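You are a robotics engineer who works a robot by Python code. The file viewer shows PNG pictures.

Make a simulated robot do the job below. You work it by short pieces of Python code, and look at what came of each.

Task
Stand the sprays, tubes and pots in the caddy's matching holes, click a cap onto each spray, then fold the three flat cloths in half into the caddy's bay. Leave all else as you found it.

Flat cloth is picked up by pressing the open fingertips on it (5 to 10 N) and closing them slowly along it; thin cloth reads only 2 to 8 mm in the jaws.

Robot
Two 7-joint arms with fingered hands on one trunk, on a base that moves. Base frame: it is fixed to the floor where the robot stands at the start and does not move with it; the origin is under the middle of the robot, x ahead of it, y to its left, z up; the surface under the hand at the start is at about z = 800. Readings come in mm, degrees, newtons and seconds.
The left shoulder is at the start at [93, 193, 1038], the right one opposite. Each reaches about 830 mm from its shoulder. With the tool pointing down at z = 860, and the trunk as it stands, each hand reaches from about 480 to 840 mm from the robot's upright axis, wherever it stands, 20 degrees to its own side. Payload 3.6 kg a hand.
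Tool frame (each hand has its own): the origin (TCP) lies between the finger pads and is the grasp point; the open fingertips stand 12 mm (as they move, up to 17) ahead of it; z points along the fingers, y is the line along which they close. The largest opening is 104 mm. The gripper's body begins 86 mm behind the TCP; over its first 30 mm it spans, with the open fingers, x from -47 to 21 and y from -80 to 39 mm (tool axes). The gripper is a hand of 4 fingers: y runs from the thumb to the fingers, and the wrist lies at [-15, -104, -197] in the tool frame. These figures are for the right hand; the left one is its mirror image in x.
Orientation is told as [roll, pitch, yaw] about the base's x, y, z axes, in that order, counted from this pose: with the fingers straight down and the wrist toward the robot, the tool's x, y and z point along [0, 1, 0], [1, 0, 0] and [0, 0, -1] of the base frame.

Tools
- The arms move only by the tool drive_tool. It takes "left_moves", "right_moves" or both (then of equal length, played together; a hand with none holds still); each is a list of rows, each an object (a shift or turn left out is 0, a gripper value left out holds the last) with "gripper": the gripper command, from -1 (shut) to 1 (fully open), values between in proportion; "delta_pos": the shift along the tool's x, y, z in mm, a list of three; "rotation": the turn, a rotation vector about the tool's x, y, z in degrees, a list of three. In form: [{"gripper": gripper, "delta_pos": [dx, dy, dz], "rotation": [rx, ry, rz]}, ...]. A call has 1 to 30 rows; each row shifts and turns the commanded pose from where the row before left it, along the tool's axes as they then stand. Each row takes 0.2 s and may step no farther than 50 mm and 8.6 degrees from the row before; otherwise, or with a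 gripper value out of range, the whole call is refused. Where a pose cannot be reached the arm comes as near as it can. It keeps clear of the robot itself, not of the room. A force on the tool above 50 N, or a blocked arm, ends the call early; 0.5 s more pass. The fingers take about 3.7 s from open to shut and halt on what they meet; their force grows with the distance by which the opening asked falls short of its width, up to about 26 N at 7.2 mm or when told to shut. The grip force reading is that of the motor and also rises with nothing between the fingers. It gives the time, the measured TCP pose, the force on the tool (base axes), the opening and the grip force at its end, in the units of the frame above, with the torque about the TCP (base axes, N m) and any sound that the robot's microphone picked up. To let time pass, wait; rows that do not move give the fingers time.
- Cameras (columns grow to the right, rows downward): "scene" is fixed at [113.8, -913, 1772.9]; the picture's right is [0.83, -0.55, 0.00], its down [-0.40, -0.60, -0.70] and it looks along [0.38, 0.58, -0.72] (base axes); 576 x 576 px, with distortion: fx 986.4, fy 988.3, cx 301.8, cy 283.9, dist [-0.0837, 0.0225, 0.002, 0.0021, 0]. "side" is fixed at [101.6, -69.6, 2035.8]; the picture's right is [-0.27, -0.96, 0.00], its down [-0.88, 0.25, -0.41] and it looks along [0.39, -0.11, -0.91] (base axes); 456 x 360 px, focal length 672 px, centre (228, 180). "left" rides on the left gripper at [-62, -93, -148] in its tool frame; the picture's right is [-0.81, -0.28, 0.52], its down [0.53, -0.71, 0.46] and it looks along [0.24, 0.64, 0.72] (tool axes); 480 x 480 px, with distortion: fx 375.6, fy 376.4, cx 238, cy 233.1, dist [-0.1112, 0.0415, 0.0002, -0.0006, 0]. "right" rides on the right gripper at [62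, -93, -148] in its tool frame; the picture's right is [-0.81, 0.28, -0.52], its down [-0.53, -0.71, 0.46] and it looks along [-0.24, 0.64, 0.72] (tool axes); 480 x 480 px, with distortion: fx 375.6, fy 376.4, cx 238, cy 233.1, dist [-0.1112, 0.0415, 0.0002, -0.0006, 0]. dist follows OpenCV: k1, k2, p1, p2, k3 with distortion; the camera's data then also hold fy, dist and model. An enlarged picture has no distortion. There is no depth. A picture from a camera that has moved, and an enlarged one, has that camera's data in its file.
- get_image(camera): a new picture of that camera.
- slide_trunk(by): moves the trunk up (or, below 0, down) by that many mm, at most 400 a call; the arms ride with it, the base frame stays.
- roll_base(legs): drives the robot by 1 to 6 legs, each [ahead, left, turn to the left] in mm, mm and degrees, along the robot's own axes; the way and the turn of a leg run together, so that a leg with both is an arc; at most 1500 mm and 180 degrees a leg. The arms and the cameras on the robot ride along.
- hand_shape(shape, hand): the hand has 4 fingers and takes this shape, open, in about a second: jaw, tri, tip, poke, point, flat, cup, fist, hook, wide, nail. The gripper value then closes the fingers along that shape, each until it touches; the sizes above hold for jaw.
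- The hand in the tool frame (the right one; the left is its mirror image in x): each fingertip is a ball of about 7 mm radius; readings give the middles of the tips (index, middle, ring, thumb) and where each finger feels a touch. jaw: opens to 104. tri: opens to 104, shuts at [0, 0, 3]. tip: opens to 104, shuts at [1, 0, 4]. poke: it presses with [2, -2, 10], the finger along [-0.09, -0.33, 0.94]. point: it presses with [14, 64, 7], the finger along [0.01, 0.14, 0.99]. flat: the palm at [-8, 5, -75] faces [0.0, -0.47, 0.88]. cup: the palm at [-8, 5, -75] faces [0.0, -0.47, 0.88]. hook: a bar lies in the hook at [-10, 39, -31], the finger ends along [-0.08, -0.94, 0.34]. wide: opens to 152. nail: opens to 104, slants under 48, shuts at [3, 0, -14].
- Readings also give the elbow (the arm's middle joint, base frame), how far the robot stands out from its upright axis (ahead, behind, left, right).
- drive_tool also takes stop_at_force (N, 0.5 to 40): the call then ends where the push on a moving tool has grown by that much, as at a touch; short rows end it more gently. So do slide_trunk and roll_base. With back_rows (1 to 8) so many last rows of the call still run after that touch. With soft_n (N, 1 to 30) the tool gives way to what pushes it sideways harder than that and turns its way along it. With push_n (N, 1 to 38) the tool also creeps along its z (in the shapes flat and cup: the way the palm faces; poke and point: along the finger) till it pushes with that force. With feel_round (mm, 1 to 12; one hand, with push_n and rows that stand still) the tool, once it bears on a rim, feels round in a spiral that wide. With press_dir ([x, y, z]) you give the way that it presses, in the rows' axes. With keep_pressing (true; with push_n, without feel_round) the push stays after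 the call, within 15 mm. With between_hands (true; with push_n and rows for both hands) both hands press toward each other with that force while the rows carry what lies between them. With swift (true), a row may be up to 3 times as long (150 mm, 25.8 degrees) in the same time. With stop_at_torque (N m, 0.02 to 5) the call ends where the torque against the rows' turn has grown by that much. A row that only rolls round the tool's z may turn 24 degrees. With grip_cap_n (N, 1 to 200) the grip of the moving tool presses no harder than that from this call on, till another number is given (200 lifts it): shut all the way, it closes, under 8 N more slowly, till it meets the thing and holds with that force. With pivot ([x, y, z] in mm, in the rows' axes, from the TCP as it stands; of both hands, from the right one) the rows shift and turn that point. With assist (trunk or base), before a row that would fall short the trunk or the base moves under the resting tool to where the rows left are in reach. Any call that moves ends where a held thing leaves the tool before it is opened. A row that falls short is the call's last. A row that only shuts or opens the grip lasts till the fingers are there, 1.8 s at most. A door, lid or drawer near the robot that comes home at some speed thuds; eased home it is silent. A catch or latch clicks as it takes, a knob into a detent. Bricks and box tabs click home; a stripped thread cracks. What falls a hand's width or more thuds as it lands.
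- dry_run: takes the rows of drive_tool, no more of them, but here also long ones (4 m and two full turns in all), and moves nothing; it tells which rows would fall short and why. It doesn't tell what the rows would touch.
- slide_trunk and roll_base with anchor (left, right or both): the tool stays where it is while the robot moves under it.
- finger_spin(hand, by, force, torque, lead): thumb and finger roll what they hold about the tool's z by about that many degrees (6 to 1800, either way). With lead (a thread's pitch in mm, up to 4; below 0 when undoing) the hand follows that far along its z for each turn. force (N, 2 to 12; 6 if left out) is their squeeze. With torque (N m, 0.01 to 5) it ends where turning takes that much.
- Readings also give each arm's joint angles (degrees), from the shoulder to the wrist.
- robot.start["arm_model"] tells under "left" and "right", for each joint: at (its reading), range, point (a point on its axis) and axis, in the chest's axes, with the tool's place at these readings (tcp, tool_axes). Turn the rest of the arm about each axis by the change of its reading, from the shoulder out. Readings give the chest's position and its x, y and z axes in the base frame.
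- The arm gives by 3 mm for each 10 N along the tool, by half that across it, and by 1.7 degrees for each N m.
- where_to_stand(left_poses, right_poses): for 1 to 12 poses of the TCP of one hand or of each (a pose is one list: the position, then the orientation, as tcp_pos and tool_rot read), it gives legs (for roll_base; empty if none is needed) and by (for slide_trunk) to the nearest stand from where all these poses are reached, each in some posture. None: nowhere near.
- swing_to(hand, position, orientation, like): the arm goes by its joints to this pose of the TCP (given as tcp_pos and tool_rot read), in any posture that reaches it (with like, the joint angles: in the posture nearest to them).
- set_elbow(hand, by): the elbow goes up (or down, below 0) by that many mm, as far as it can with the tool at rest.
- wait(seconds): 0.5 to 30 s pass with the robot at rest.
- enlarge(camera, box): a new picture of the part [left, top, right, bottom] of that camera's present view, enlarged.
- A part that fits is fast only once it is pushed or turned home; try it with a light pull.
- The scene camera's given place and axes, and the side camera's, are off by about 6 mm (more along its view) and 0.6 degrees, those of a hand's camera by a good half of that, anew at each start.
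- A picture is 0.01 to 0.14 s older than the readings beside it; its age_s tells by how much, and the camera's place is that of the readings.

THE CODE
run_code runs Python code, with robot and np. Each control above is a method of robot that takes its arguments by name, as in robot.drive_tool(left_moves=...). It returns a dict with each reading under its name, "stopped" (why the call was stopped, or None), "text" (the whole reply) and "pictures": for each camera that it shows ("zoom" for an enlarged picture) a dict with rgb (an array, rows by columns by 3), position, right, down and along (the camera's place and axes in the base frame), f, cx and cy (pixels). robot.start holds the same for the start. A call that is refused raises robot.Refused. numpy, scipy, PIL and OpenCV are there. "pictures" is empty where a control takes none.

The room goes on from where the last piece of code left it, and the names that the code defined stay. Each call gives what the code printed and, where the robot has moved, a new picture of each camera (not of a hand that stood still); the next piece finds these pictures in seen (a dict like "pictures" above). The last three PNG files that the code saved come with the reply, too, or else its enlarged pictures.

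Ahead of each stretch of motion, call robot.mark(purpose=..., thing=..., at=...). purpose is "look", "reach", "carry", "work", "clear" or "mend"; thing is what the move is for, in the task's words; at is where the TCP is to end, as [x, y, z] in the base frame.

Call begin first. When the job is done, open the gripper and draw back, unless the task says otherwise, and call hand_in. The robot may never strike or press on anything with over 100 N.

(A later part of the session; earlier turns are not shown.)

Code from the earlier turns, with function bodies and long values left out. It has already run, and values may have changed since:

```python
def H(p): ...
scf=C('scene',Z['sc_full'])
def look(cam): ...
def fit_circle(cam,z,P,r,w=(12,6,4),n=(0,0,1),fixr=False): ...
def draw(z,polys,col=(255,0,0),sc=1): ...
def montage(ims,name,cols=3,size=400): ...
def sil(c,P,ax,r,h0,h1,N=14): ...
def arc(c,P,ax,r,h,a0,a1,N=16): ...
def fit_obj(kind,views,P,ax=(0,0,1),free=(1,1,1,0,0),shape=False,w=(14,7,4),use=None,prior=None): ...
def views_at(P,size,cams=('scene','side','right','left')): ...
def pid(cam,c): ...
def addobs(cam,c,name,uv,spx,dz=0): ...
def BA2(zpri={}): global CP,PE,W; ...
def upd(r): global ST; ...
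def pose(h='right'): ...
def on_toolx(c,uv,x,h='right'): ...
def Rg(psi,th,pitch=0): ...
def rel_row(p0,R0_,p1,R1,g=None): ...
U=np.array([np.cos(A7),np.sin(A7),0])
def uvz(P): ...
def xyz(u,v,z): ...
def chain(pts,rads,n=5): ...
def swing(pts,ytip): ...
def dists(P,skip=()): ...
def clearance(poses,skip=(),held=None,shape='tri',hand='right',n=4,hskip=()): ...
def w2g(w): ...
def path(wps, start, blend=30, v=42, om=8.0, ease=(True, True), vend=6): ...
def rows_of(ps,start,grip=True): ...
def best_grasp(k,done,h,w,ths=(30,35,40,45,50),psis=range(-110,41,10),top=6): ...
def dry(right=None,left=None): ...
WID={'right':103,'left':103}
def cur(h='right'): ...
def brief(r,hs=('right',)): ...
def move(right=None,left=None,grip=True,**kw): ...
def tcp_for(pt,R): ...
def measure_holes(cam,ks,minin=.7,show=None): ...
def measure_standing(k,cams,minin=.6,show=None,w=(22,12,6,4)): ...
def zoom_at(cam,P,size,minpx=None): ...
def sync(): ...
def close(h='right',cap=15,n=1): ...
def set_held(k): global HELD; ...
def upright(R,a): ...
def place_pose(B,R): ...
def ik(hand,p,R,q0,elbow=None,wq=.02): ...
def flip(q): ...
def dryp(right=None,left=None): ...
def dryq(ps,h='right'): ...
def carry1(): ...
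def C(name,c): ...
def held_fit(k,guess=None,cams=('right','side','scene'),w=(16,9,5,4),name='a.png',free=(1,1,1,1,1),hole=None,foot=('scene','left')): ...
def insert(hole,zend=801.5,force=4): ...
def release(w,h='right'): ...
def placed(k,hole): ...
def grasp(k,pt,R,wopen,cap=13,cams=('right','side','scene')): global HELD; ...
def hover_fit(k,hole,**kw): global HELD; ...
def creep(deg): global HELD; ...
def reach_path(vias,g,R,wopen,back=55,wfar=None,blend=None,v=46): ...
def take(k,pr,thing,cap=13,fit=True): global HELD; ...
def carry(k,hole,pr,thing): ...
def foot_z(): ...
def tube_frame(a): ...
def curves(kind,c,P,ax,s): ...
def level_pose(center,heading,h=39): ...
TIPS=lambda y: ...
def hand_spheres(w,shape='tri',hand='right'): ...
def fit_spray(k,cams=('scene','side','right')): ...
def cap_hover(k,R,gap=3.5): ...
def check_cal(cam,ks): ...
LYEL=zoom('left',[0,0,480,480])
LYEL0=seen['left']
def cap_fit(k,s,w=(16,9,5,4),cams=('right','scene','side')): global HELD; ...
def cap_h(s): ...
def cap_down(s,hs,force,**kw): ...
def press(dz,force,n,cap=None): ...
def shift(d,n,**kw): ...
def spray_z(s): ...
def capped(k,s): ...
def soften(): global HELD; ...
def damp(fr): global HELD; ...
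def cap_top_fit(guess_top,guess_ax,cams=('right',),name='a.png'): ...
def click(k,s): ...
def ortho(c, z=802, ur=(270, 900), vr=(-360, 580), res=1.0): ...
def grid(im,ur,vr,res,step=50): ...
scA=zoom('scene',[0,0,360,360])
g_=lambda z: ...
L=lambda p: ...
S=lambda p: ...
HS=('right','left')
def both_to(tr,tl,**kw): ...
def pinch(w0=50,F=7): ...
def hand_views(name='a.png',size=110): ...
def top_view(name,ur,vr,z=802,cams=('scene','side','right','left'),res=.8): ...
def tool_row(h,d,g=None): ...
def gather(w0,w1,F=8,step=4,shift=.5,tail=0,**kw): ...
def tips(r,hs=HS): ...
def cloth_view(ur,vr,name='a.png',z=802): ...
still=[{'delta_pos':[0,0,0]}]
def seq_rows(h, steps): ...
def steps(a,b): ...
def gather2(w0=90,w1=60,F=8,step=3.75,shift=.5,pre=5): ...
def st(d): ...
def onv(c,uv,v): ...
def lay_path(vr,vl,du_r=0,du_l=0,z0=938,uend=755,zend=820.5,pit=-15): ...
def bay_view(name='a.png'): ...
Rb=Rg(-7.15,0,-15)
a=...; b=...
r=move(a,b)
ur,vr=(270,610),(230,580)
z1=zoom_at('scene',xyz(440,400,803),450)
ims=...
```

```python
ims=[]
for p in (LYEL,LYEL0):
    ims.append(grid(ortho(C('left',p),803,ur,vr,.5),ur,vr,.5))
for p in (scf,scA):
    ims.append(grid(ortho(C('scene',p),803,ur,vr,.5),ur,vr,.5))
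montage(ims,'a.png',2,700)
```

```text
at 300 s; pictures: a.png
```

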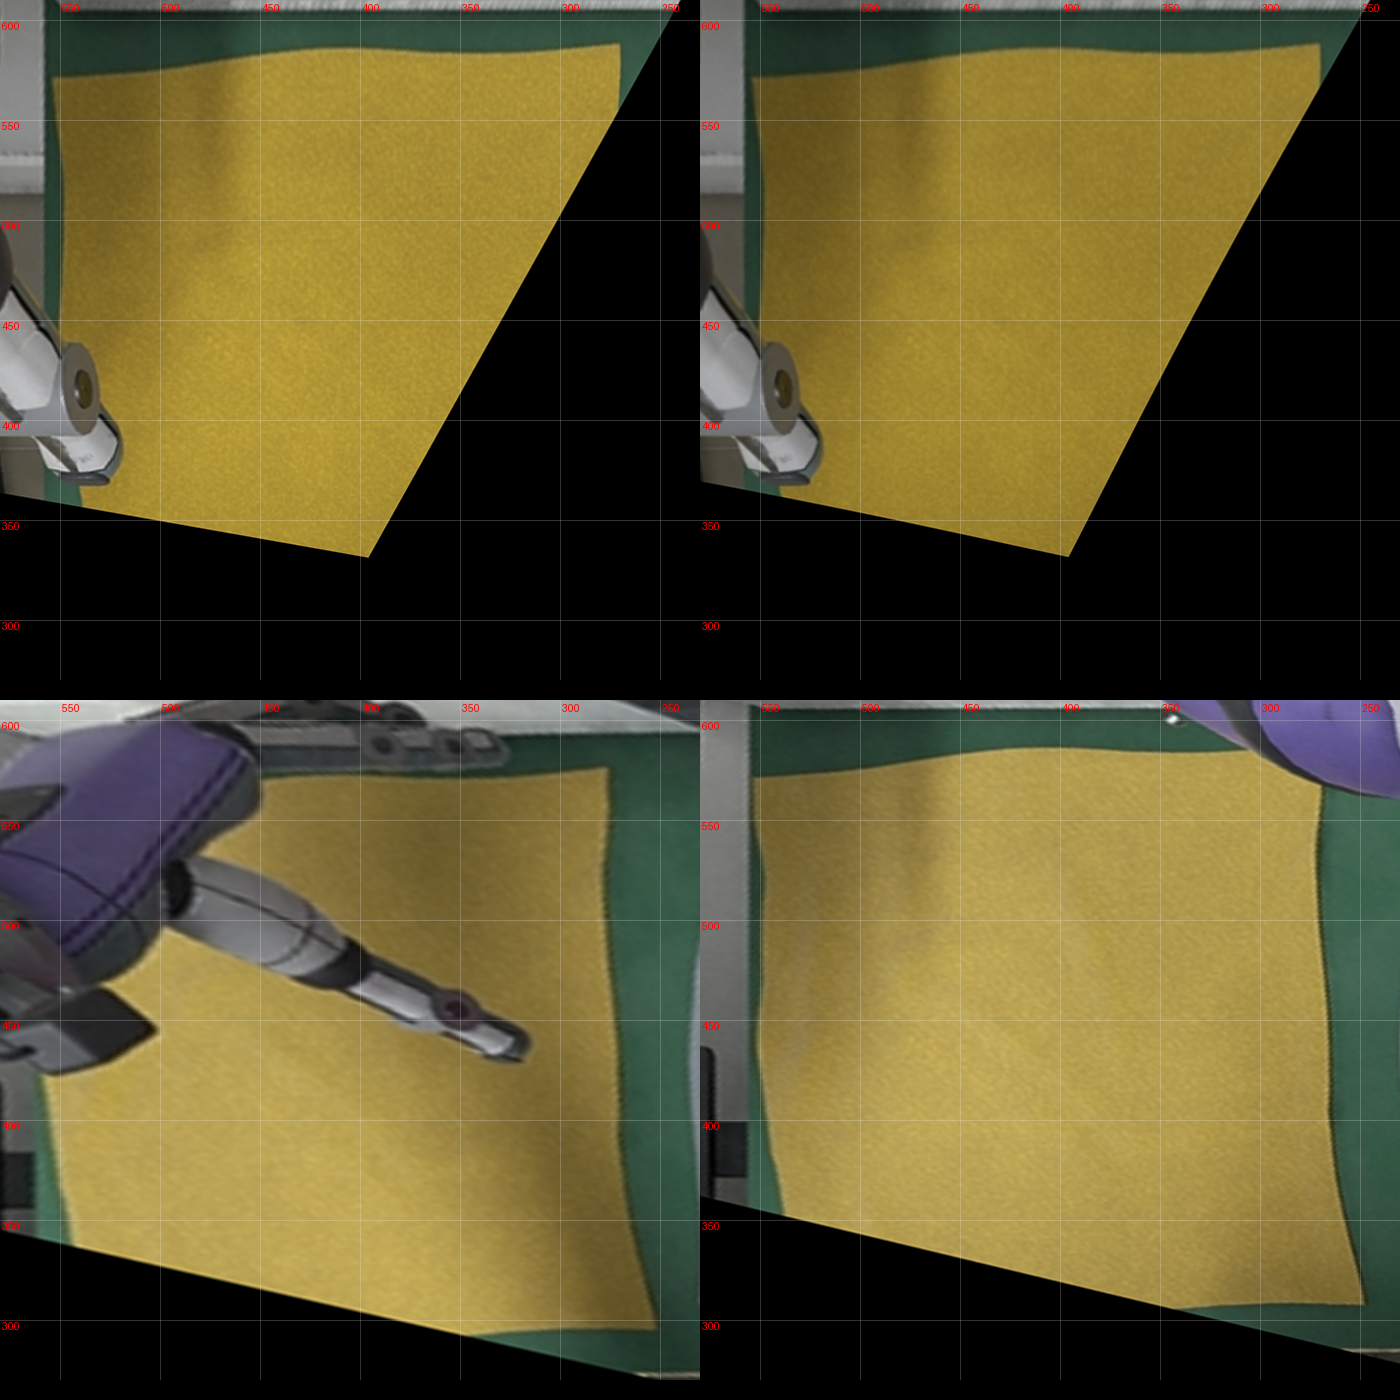

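```python
Ry=Rg(-3.6,0,0)
a,b=both_to([(xyz(660,290,903),Rg(-6.5,0,-12),38),(xyz(452,296,880),Ry,40),(xyz(448,296,820),Ry,40)],[(xyz(660,492,903),Rg(-6.5,0,-12),38),(xyz(438,521,880),Ry,40),(xyz(434.5,521,820),Ry,40)],blend=[30,45],v=36,vend=5)
print(len(a),dryp(a,b))
print(clearance(a,shape='tri',hand='right',n=4),clearance(b,shape='tri',hand='left',n=4))
robot.mark(purpose='reach',thing='yellow cloth',at=a[-1][0].tolist())
r=move(a,b);tips(r)
cloth_view((280,600),(240,570),z=803)
bay_view('b.png')
```

```text
every row is in reach
13 True
[(8, 'table', 'middle'), (38, 'bayN', 'thumb'), (61, 'CA', 'ring'), (62, 'bayF', 'middle')] [(8, 'table', 'middle'), (38, 'bayN', 'thumb'), (49, 'bayL', 'middle'), (59, 'bayF', 'middle')]
t=303.2 stopped=None
 right p=[481.9, 239.1, 819.0] rot=[0.2, -0.2, -3.8] F=[-0.1, -0.2, 0.0] T=[0.03, 0.01, 0.01] w=41.2 gf=0.1 elbow=[276.0, -40.0, 992.0] q=[113.0, 44.3, -81.2, 127.9, 46.2, -87.7, 78.2]
 left p=[495.8, 463.5, 819.7] rot=[0.0, 0.2, -3.8] F=[-0.1, -0.4, -0.1] T=[0.04, -0.01, 0.03] w=39.8 gf=0.0 elbow=[344.0, 767.0, 976.0] q=[105.8, 51.6, -73.0, 132.8, 45.2, -92.6, 78.3]
  left joints allow a turn about the tool's z of: [240.0, -90.0]
  right joints allow a turn about the tool's z of: [100.0, -230.0]
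right [448.4 297.2 819. ] [[475.5, 298.5, 815.5], [445.3, 287.6, 865.7], [442.2, 271.5, 873.5], [420.2, 295.1, 815.9]]
left [434.3 521.6 819.7] [[461.9, 523.4, 815.7], [430.8, 529.3, 866.5], [425.8, 545.9, 874.5], [406.4, 519.9, 816.6]]
at 303 s; pictures: scene, right, left, side, a.png, b.png
```

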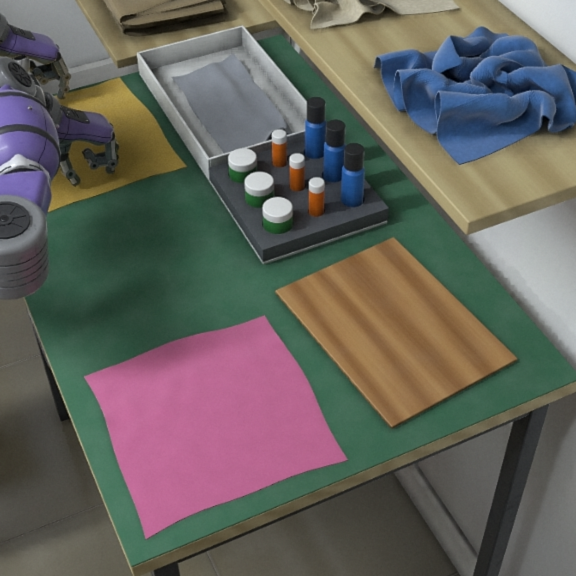

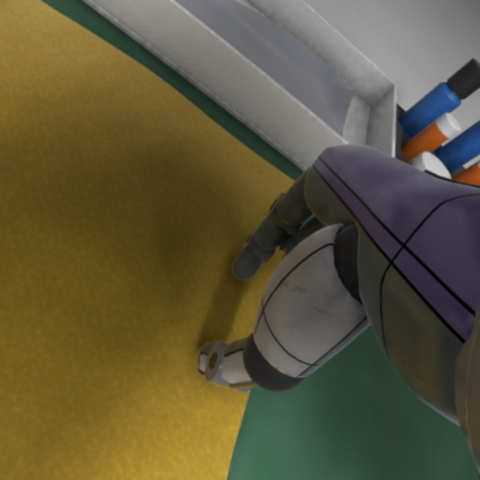

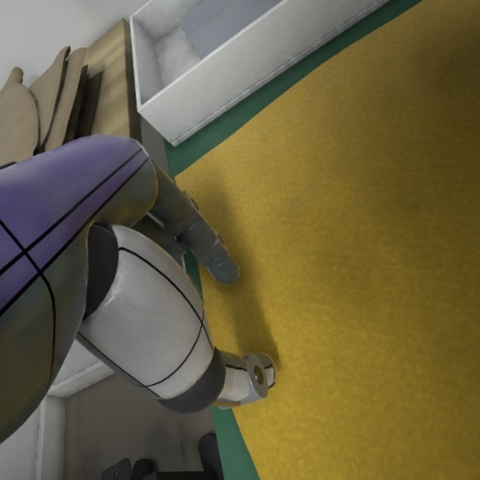

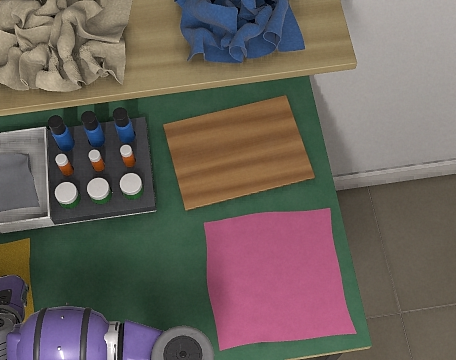

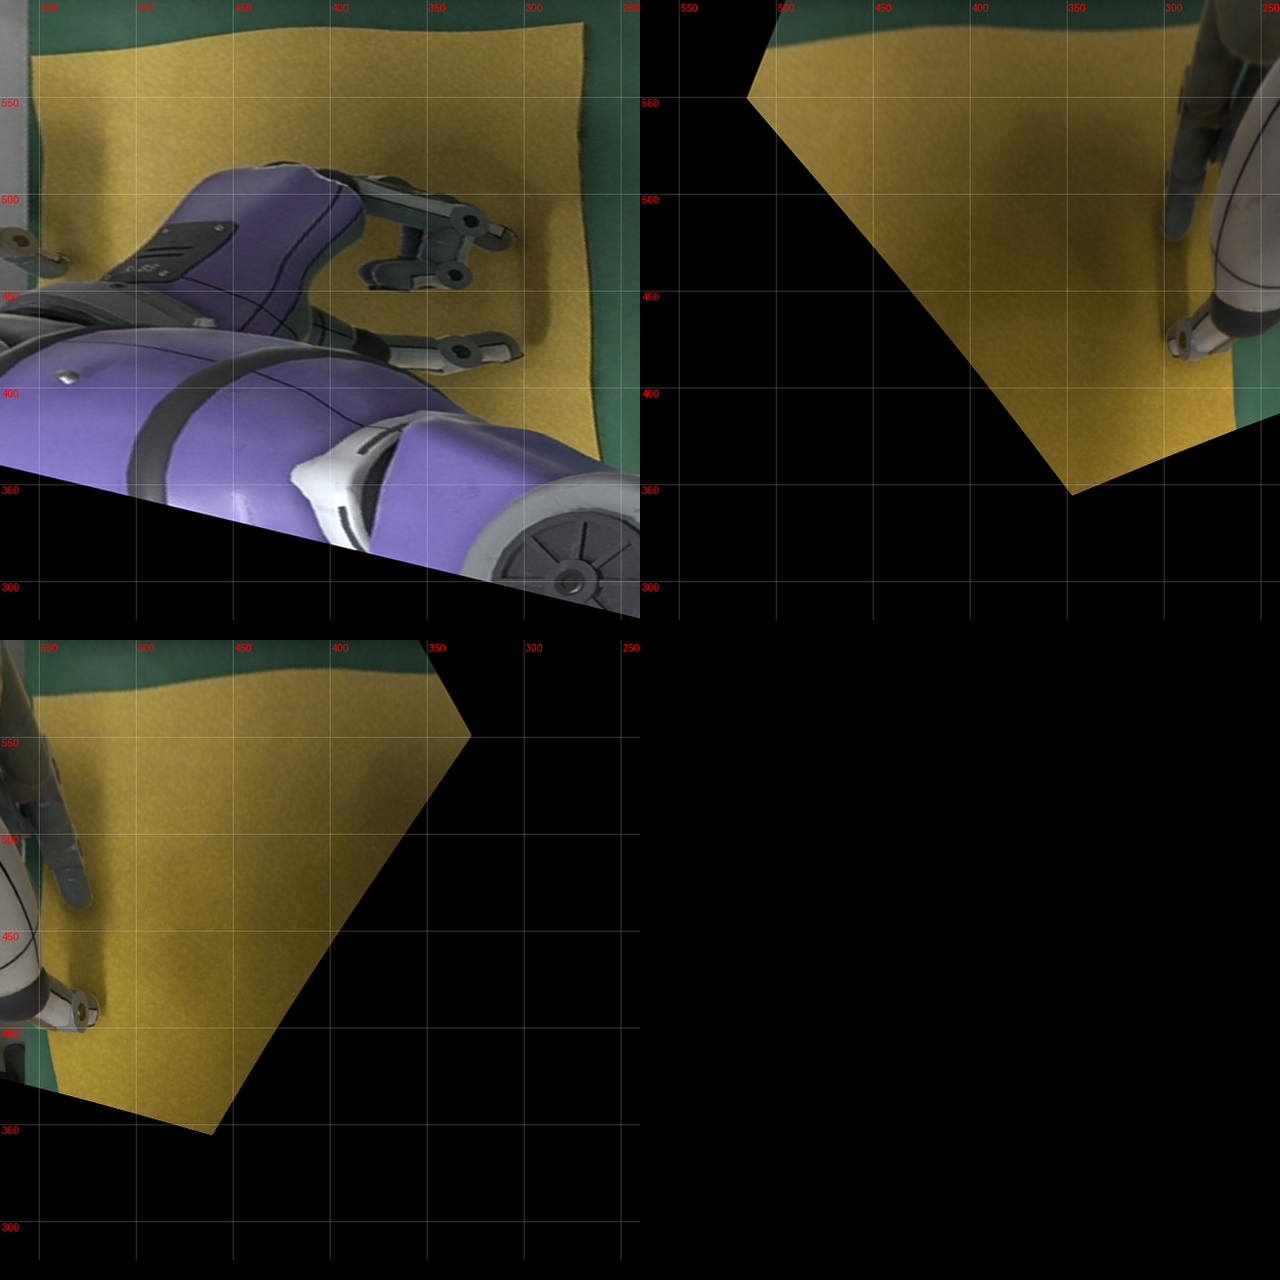

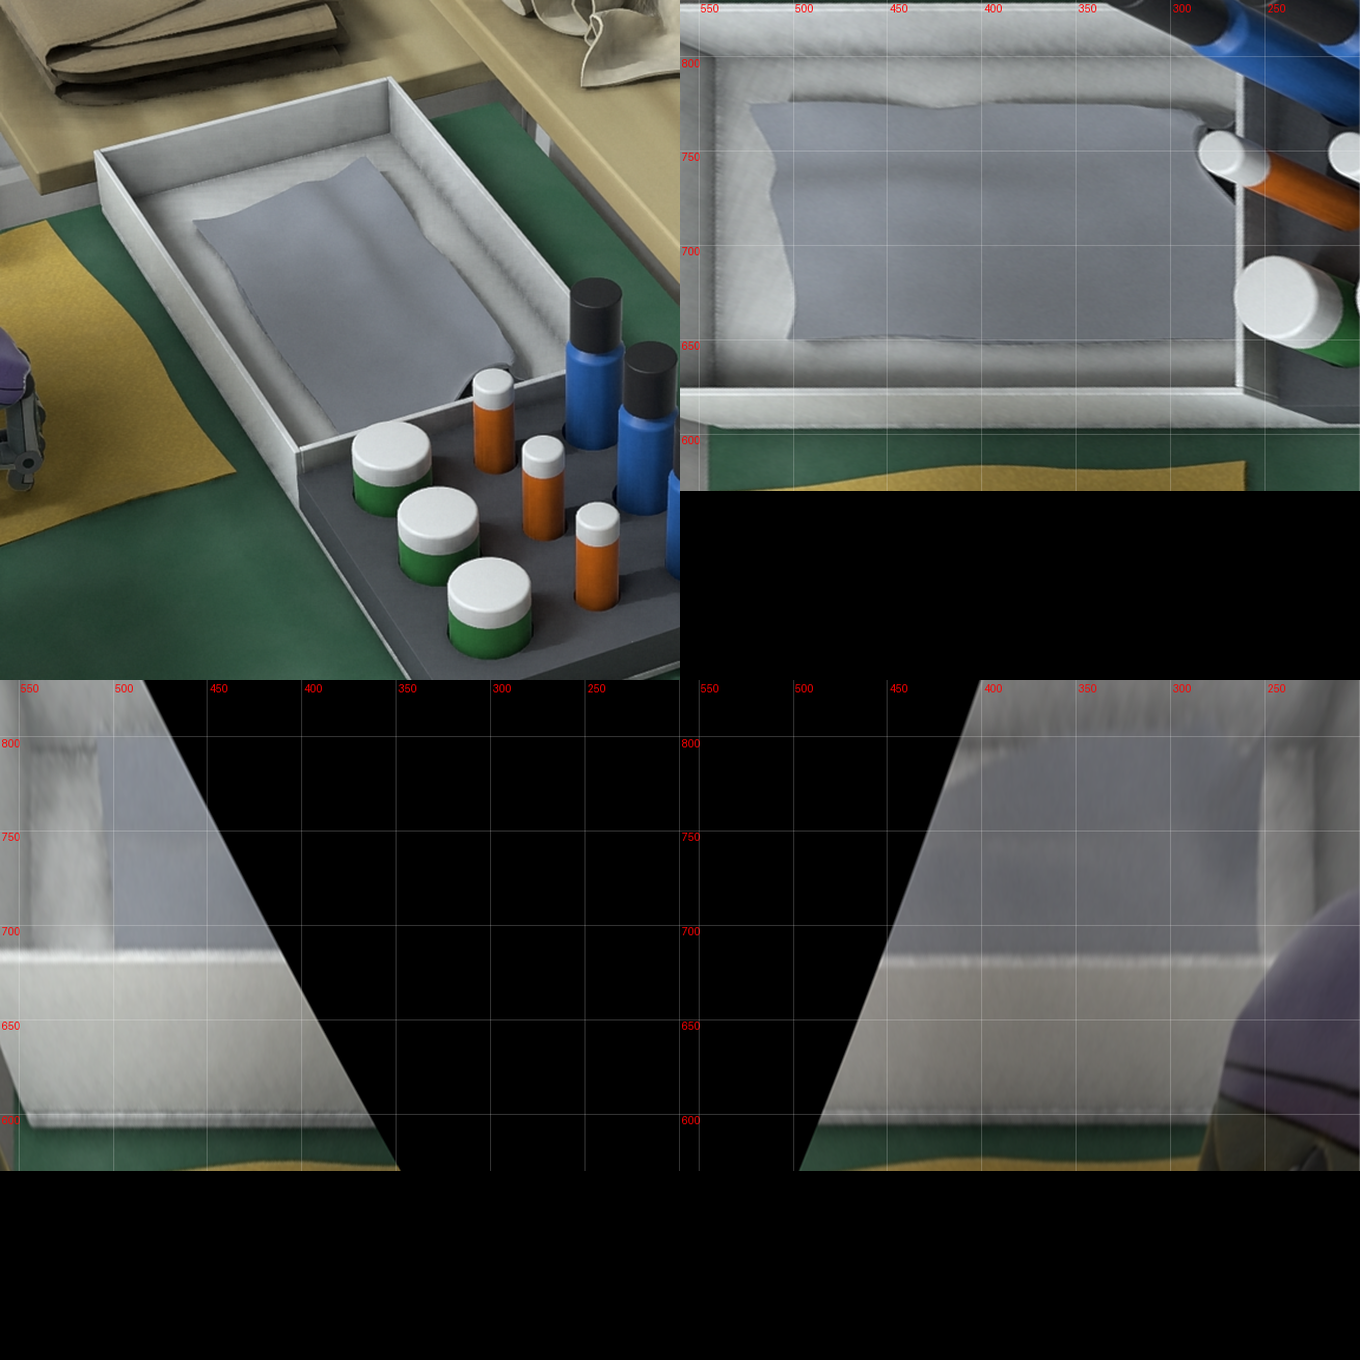

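```python
robot.mark(purpose='work',thing='yellow cloth',at=xyz(447,296,814).tolist())
rows=[{'delta_pos':[0,0,3]}]+still*6+[{'gripper':-1}]*2
r=upd(robot.drive_tool(right_moves=rows,left_moves=rows,push_n=7,grip_cap_n=7));brief(r,HS);tips(r)
cloth_view((280,600),(240,570),z=803)
hand_views('b.png',120)
```

```text
t=307.9 stopped=stopped in row 9 (right hand): the held thing left the tool; the commanded pose is now the measured one
 right p=[481.3, 239.8, 811.9] rot=[0.2, -0.1, -3.8] F=[-1.9, 0.1, 3.5] T=[0.02, 0.13, 0.0] w=0.0 gf=7.0 elbow=[275.0, -39.0, 988.0] q=[111.9, 44.2, -81.5, 127.7, 45.2, -87.3, 78.2]
 left p=[494.1, 463.6, 811.1] rot=[-0.1, 0.3, -3.8] F=[-2.1, -0.9, 3.9] T=[0.04, 0.11, 0.01] w=8.1 gf=7.0 elbow=[342.0, 768.0, 971.0] q=[104.4, 51.7, -73.4, 132.8, 43.8, -91.9, 78.4]
  left_mean force: [-1.54, -0.28, 6.37]
  right_mean force: [-0.59, 0.0, 6.71]
  left joints allow a turn about the tool's z of: [240.0, -90.0]
  right joints allow a turn about the tool's z of: [100.0, -230.0]
  stopped in row 9 (right hand): the held thing left the tool; the commanded pose is now the measured one
right [447.7 297.8 811.9] [[442.3, 300.6, 811.0], [445.0, 288.3, 866.3], [442.6, 272.0, 873.6], [433.3, 297.7, 809.0]]
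left [432.6 521.5 811.1] [[436.3, 519.6, 809.3], [430.2, 529.6, 868.8], [427.3, 545.6, 877.3], [420.8, 519.9, 809.2]]
at 308 s; pictures: scene, right, left, side, a.png, b.png
```

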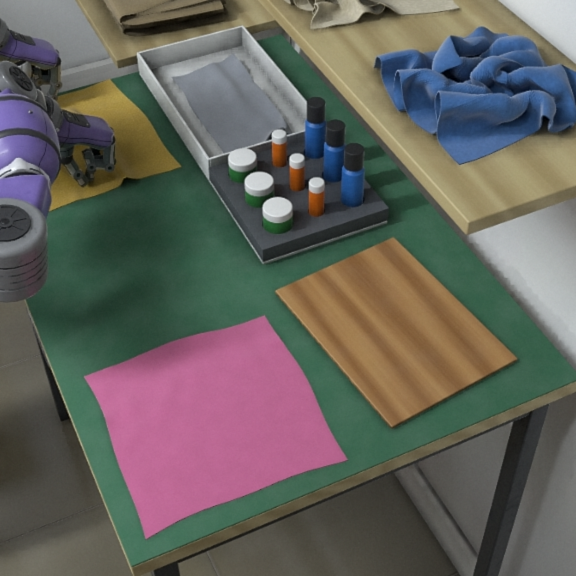

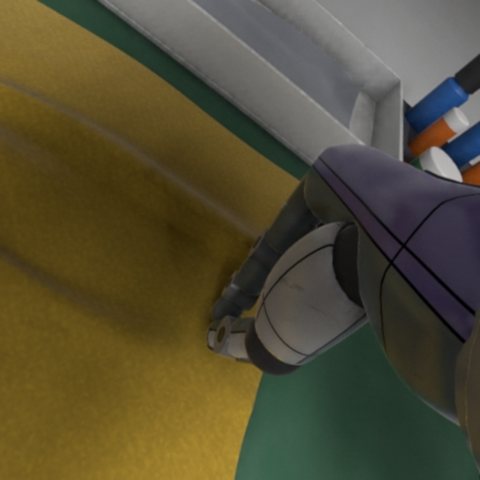

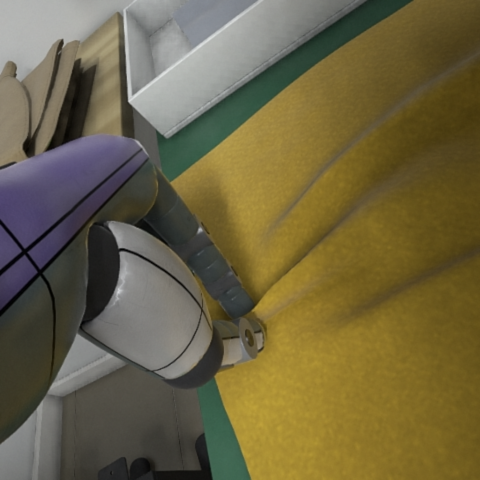

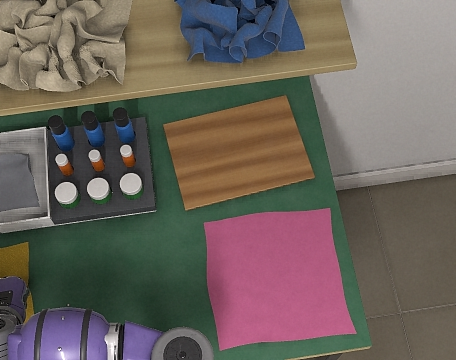

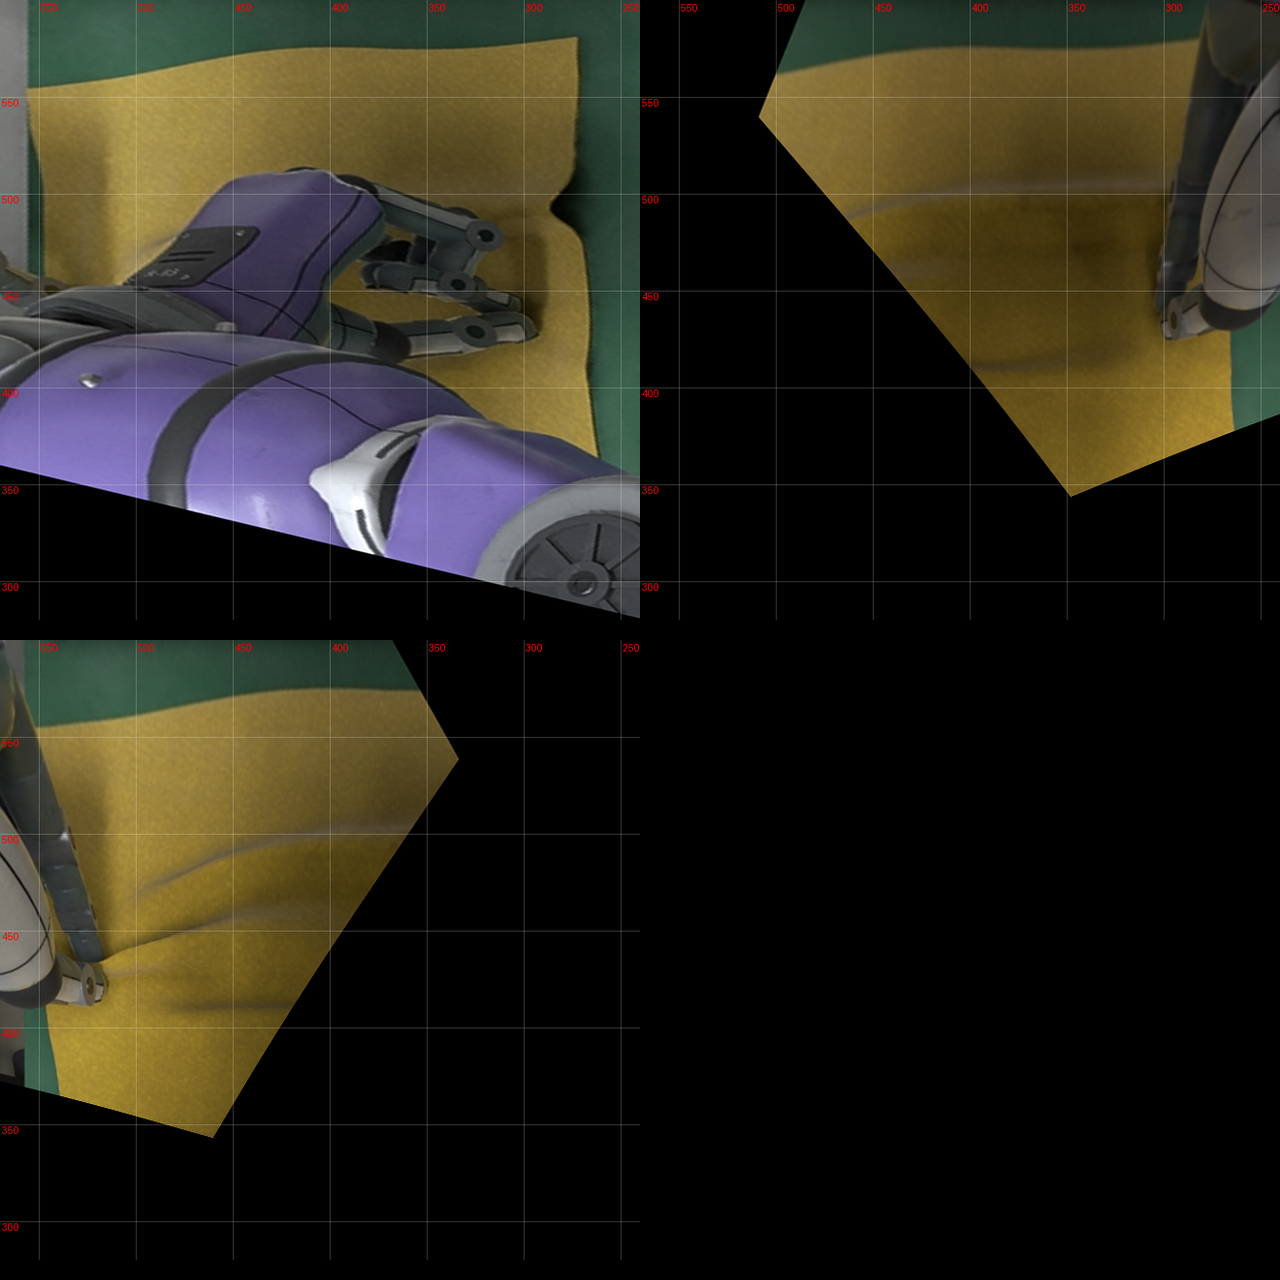

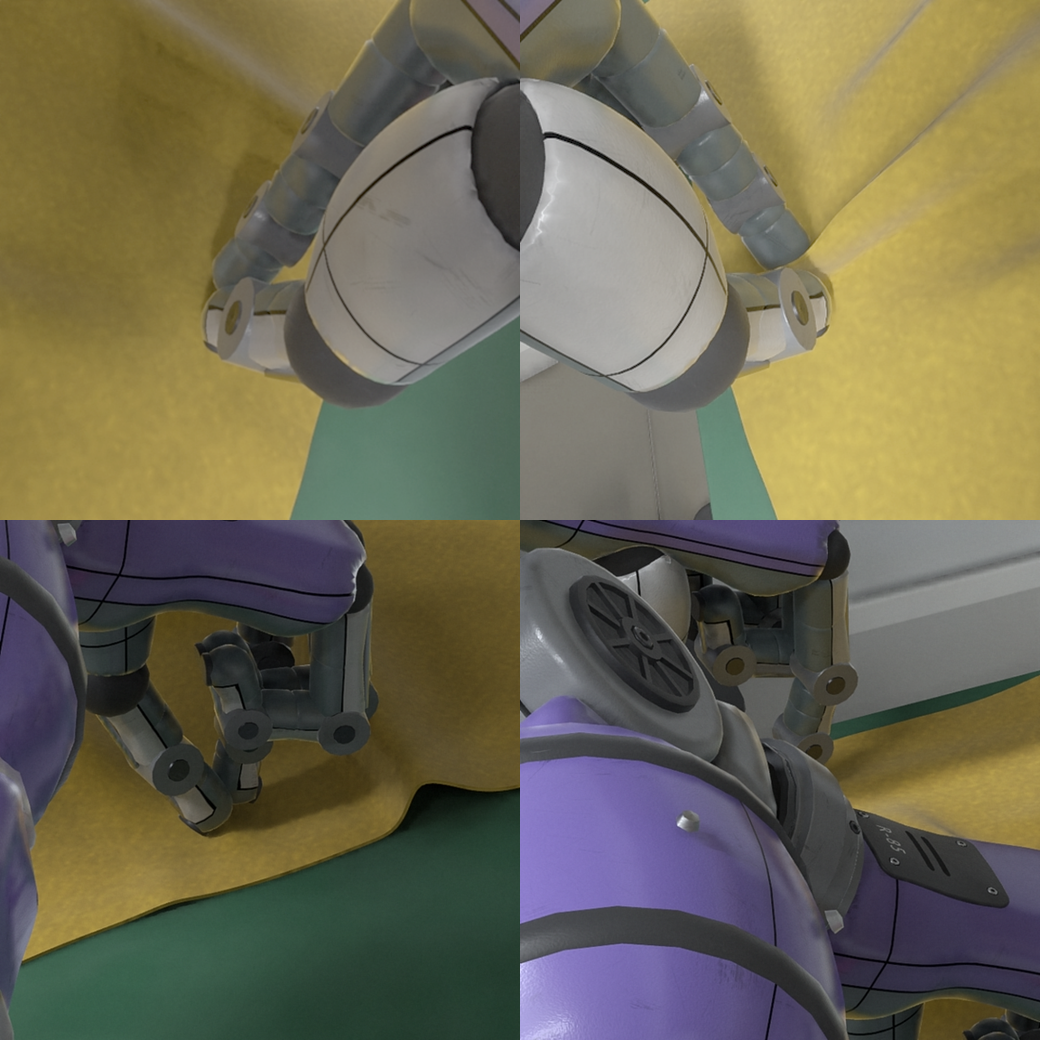

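```python
robot.mark(purpose='mend',thing='yellow cloth',at=xyz(448,296,813).tolist())
rows=[tool_row('right',[0,0,5]),tool_row('right',[0,0,4],w2g(54))]+[tool_row('right',U*.1,w2g(54))]*7+[tool_row('right',[0,0,-3])]
r=upd(robot.drive_tool(right_moves=rows,grip_cap_n=7));brief(r);tips(r,('right',))
rows=[{'delta_pos':[0,0,2]}]+still*7
r=upd(robot.drive_tool(right_moves=rows,push_n=9));brief(r);tips(r,('right',))
rows=[{'gripper':-1,'delta_pos':[0,0,.3]}]*16
r=upd(robot.drive_tool(right_moves=rows,push_n=9,grip_cap_n=7.5));brief(r,HS);tips(r)
cloth_view((280,600),(240,570),z=803)
hand_views('b.png',120)
```

```text
t=310.3 stopped=None
 right p=[481.8, 239.4, 817.1] rot=[0.2, -0.2, -3.8] F=[0.3, 0.1, 0.2] T=[-0.01, 0.07, 0.0] w=52.6 gf=0.1 elbow=[275.0, -40.0, 989.0] q=[112.3, 44.2, -80.8, 127.8, 45.9, -87.8, 78.0]
  right joints allow a turn about the tool's z of: [100.0, -230.0]
right [448.3 297.5 817.1] [[482.1, 299.5, 812.9], [445.7, 288.1, 865.0], [442.3, 272.2, 871.7], [413.1, 295.3, 813.8]]
t=312.1 stopped=None
 right p=[482.2, 239.6, 811.7] rot=[0.3, -0.1, -3.8] F=[-1.4, -1.3, 9.4] T=[0.02, 0.19, -0.01] w=54.9 gf=0.0 elbow=[275.0, -39.0, 986.0] q=[111.4, 44.1, -81.0, 127.4, 45.0, -87.4, 77.9]
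  left_mean force: [-2.06, -1.03, 5.25]
  right_mean force: [-0.75, -0.54, 8.5]
  right_touch: [[2.9, 37.1, 12.7], None, None, None]
  right joints allow a turn about the tool's z of: [100.0, -230.0]
right [448.6 297.8 811.7] [[482.5, 299.8, 807.5], [446.2, 288.2, 859.5], [442.8, 272.4, 866.3], [412.4, 295.5, 808.2]]
t=320.2 stopped=None
 right p=[480.0, 240.7, 811.2] rot=[0.3, 0.3, -3.7] F=[-5.8, 0.0, 9.5] T=[0.03, 0.36, 0.02] w=8.4 gf=7.2 elbow=[275.0, -39.0, 985.0] q=[111.3, 44.0, -80.8, 127.5, 45.4, -87.5, 77.9]
 left p=[494.0, 463.5, 811.6] rot=[-0.1, 0.2, -3.8] F=[-1.5, -1.3, 4.7] T=[0.04, 0.08, 0.03] w=4.2 gf=7.4 elbow=[342.0, 768.0, 971.0] q=[104.4, 51.7, -73.4, 132.8, 43.7, -91.9, 78.5]
  right_touch: [None, None, None, [3.1, -29.2, 11.4]]
  right joints allow a turn about the tool's z of: [100.0, -230.0]
right [446.3 298.6 811.2] [[436.4, 301.8, 813.1], [445.6, 289.6, 869.0], [444.1, 272.8, 876.5], [421.4, 296.3, 809.5]]
left [432.5 521.4 811.6] [[434.6, 519.3, 808.3], [430.0, 529.5, 869.3], [427.1, 545.5, 877.8], [421.6, 519.8, 808.6]]
at 320 s; pictures: scene, right, left, side, a.png, b.png
```

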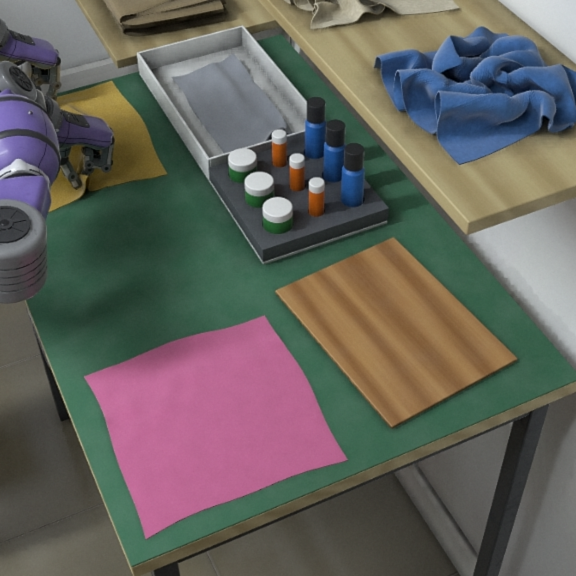

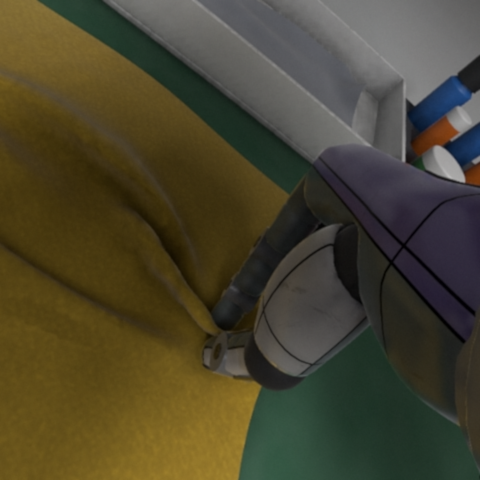

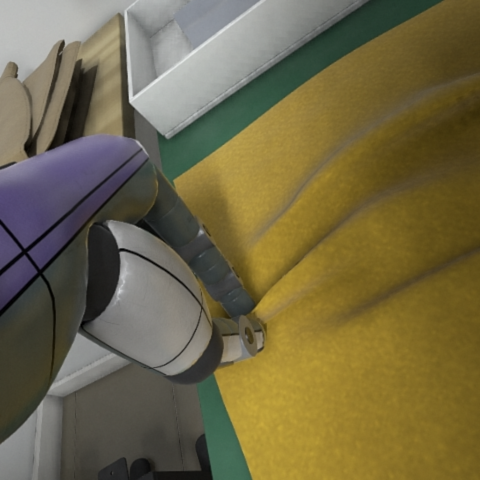

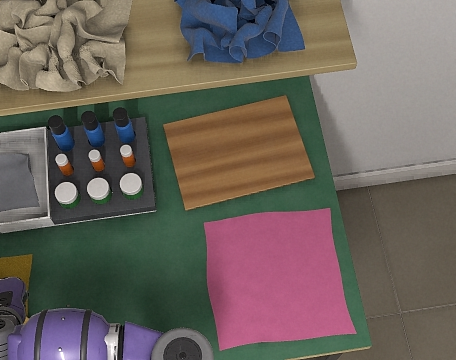

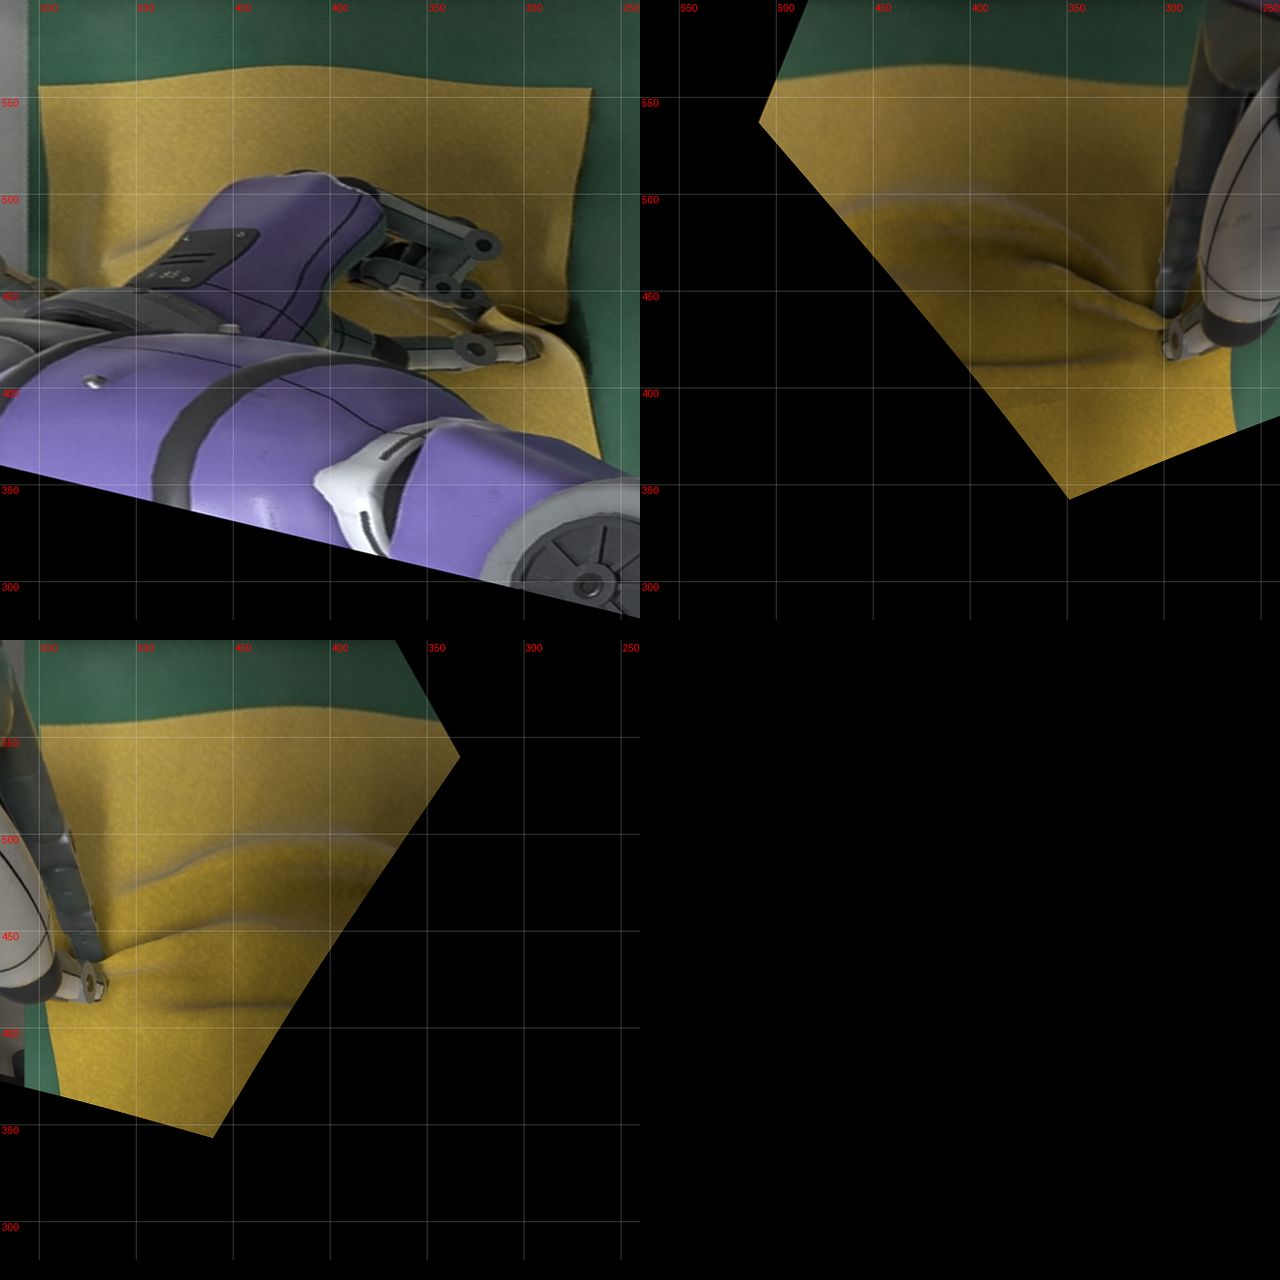

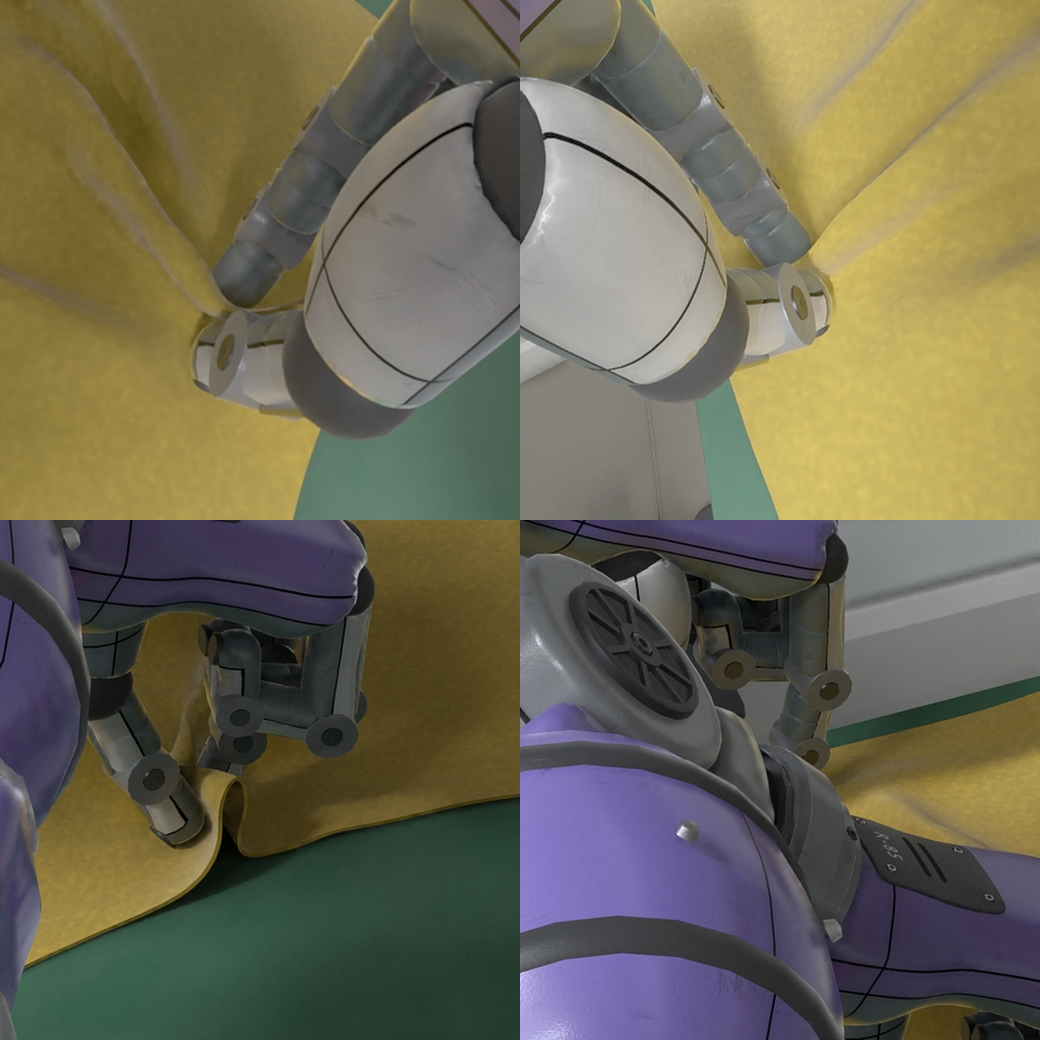

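```python
robot.mark(purpose='carry',thing='yellow cloth',at=xyz(465,272,970).tolist())
rows=[{'gripper':-1}]
r=upd(robot.drive_tool(right_moves=rows,left_moves=rows,push_n=4,grip_cap_n=16));brief(r,HS);tips(r)
rows=[{'gripper':-1,'delta_pos':[0,0,-d]} for d in(3,5,7,8,8)]
r=upd(robot.drive_tool(right_moves=rows,left_moves=rows));brief(r,HS);tips(r)
WID.update(right=0,left=0)
hand_views('b.png',140)
```

```text
t=320.9 stopped=None
 right p=[481.0, 240.4, 811.5] rot=[0.3, 0.1, -3.7] F=[-3.0, 1.6, 6.4] T=[0.03, 0.26, -0.03] w=1.1 gf=16.4 elbow=[275.0, -39.0, 985.0] q=[111.3, 44.1, -80.8, 127.6, 45.2, -87.5, 77.9]
 left p=[494.3, 463.5, 811.7] rot=[-0.1, 0.2, -3.8] F=[-0.9, -1.9, 5.0] T=[0.04, 0.08, 0.04] w=2.5 gf=16.2 elbow=[342.0, 768.0, 971.0] q=[104.4, 51.7, -73.3, 132.8, 43.8, -91.9, 78.5]
  left joints allow a turn about the tool's z of: [240.0, -90.0]
  right joints allow a turn about the tool's z of: [100.0, -230.0]
right [447.3 298.4 811.5] [[436.0, 301.8, 812.4], [446.5, 289.4, 869.3], [445.4, 273.0, 876.5], [424.2, 296.0, 808.2]]
left [432.8 521.4 811.7] [[434.9, 519.3, 808.4], [430.3, 529.5, 869.4], [427.2, 546.7, 877.3], [421.7, 520.8, 808.9]]
t=322.6 stopped=None
 right p=[482.3, 239.2, 839.9] rot=[0.2, -0.1, -3.8] F=[0.2, 0.0, -0.4] T=[0.01, 0.03, 0.01] w=0.0 gf=16.6 elbow=[278.0, -39.0, 998.0] q=[114.0, 44.0, -77.9, 128.0, 49.3, -90.1, 76.8]
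 left p=[494.4, 463.8, 840.8] rot=[0.0, 0.2, -3.8] F=[-0.1, -0.1, -0.1] T=[0.0, -0.01, 0.01] w=1.7 gf=15.9 elbow=[347.0, 766.0, 983.0] q=[107.4, 51.2, -70.2, 133.3, 48.6, -95.2, 77.5]
  left joints allow a turn about the tool's z of: [240.0, -90.0]
  right joints allow a turn about the tool's z of: [100.0, -230.0]
right [448.8 297.4 839.9] [[438.7, 300.6, 840.2], [447.7, 288.5, 897.7], [446.5, 272.1, 904.9], [427.8, 295.1, 836.1]]
left [432.8 521.7 840.8] [[434.9, 519.6, 837.5], [430.4, 529.7, 898.5], [428.2, 546.6, 906.4], [421.7, 521.1, 838.0]]
at 323 s; pictures: scene, right, left, side, b.png
```

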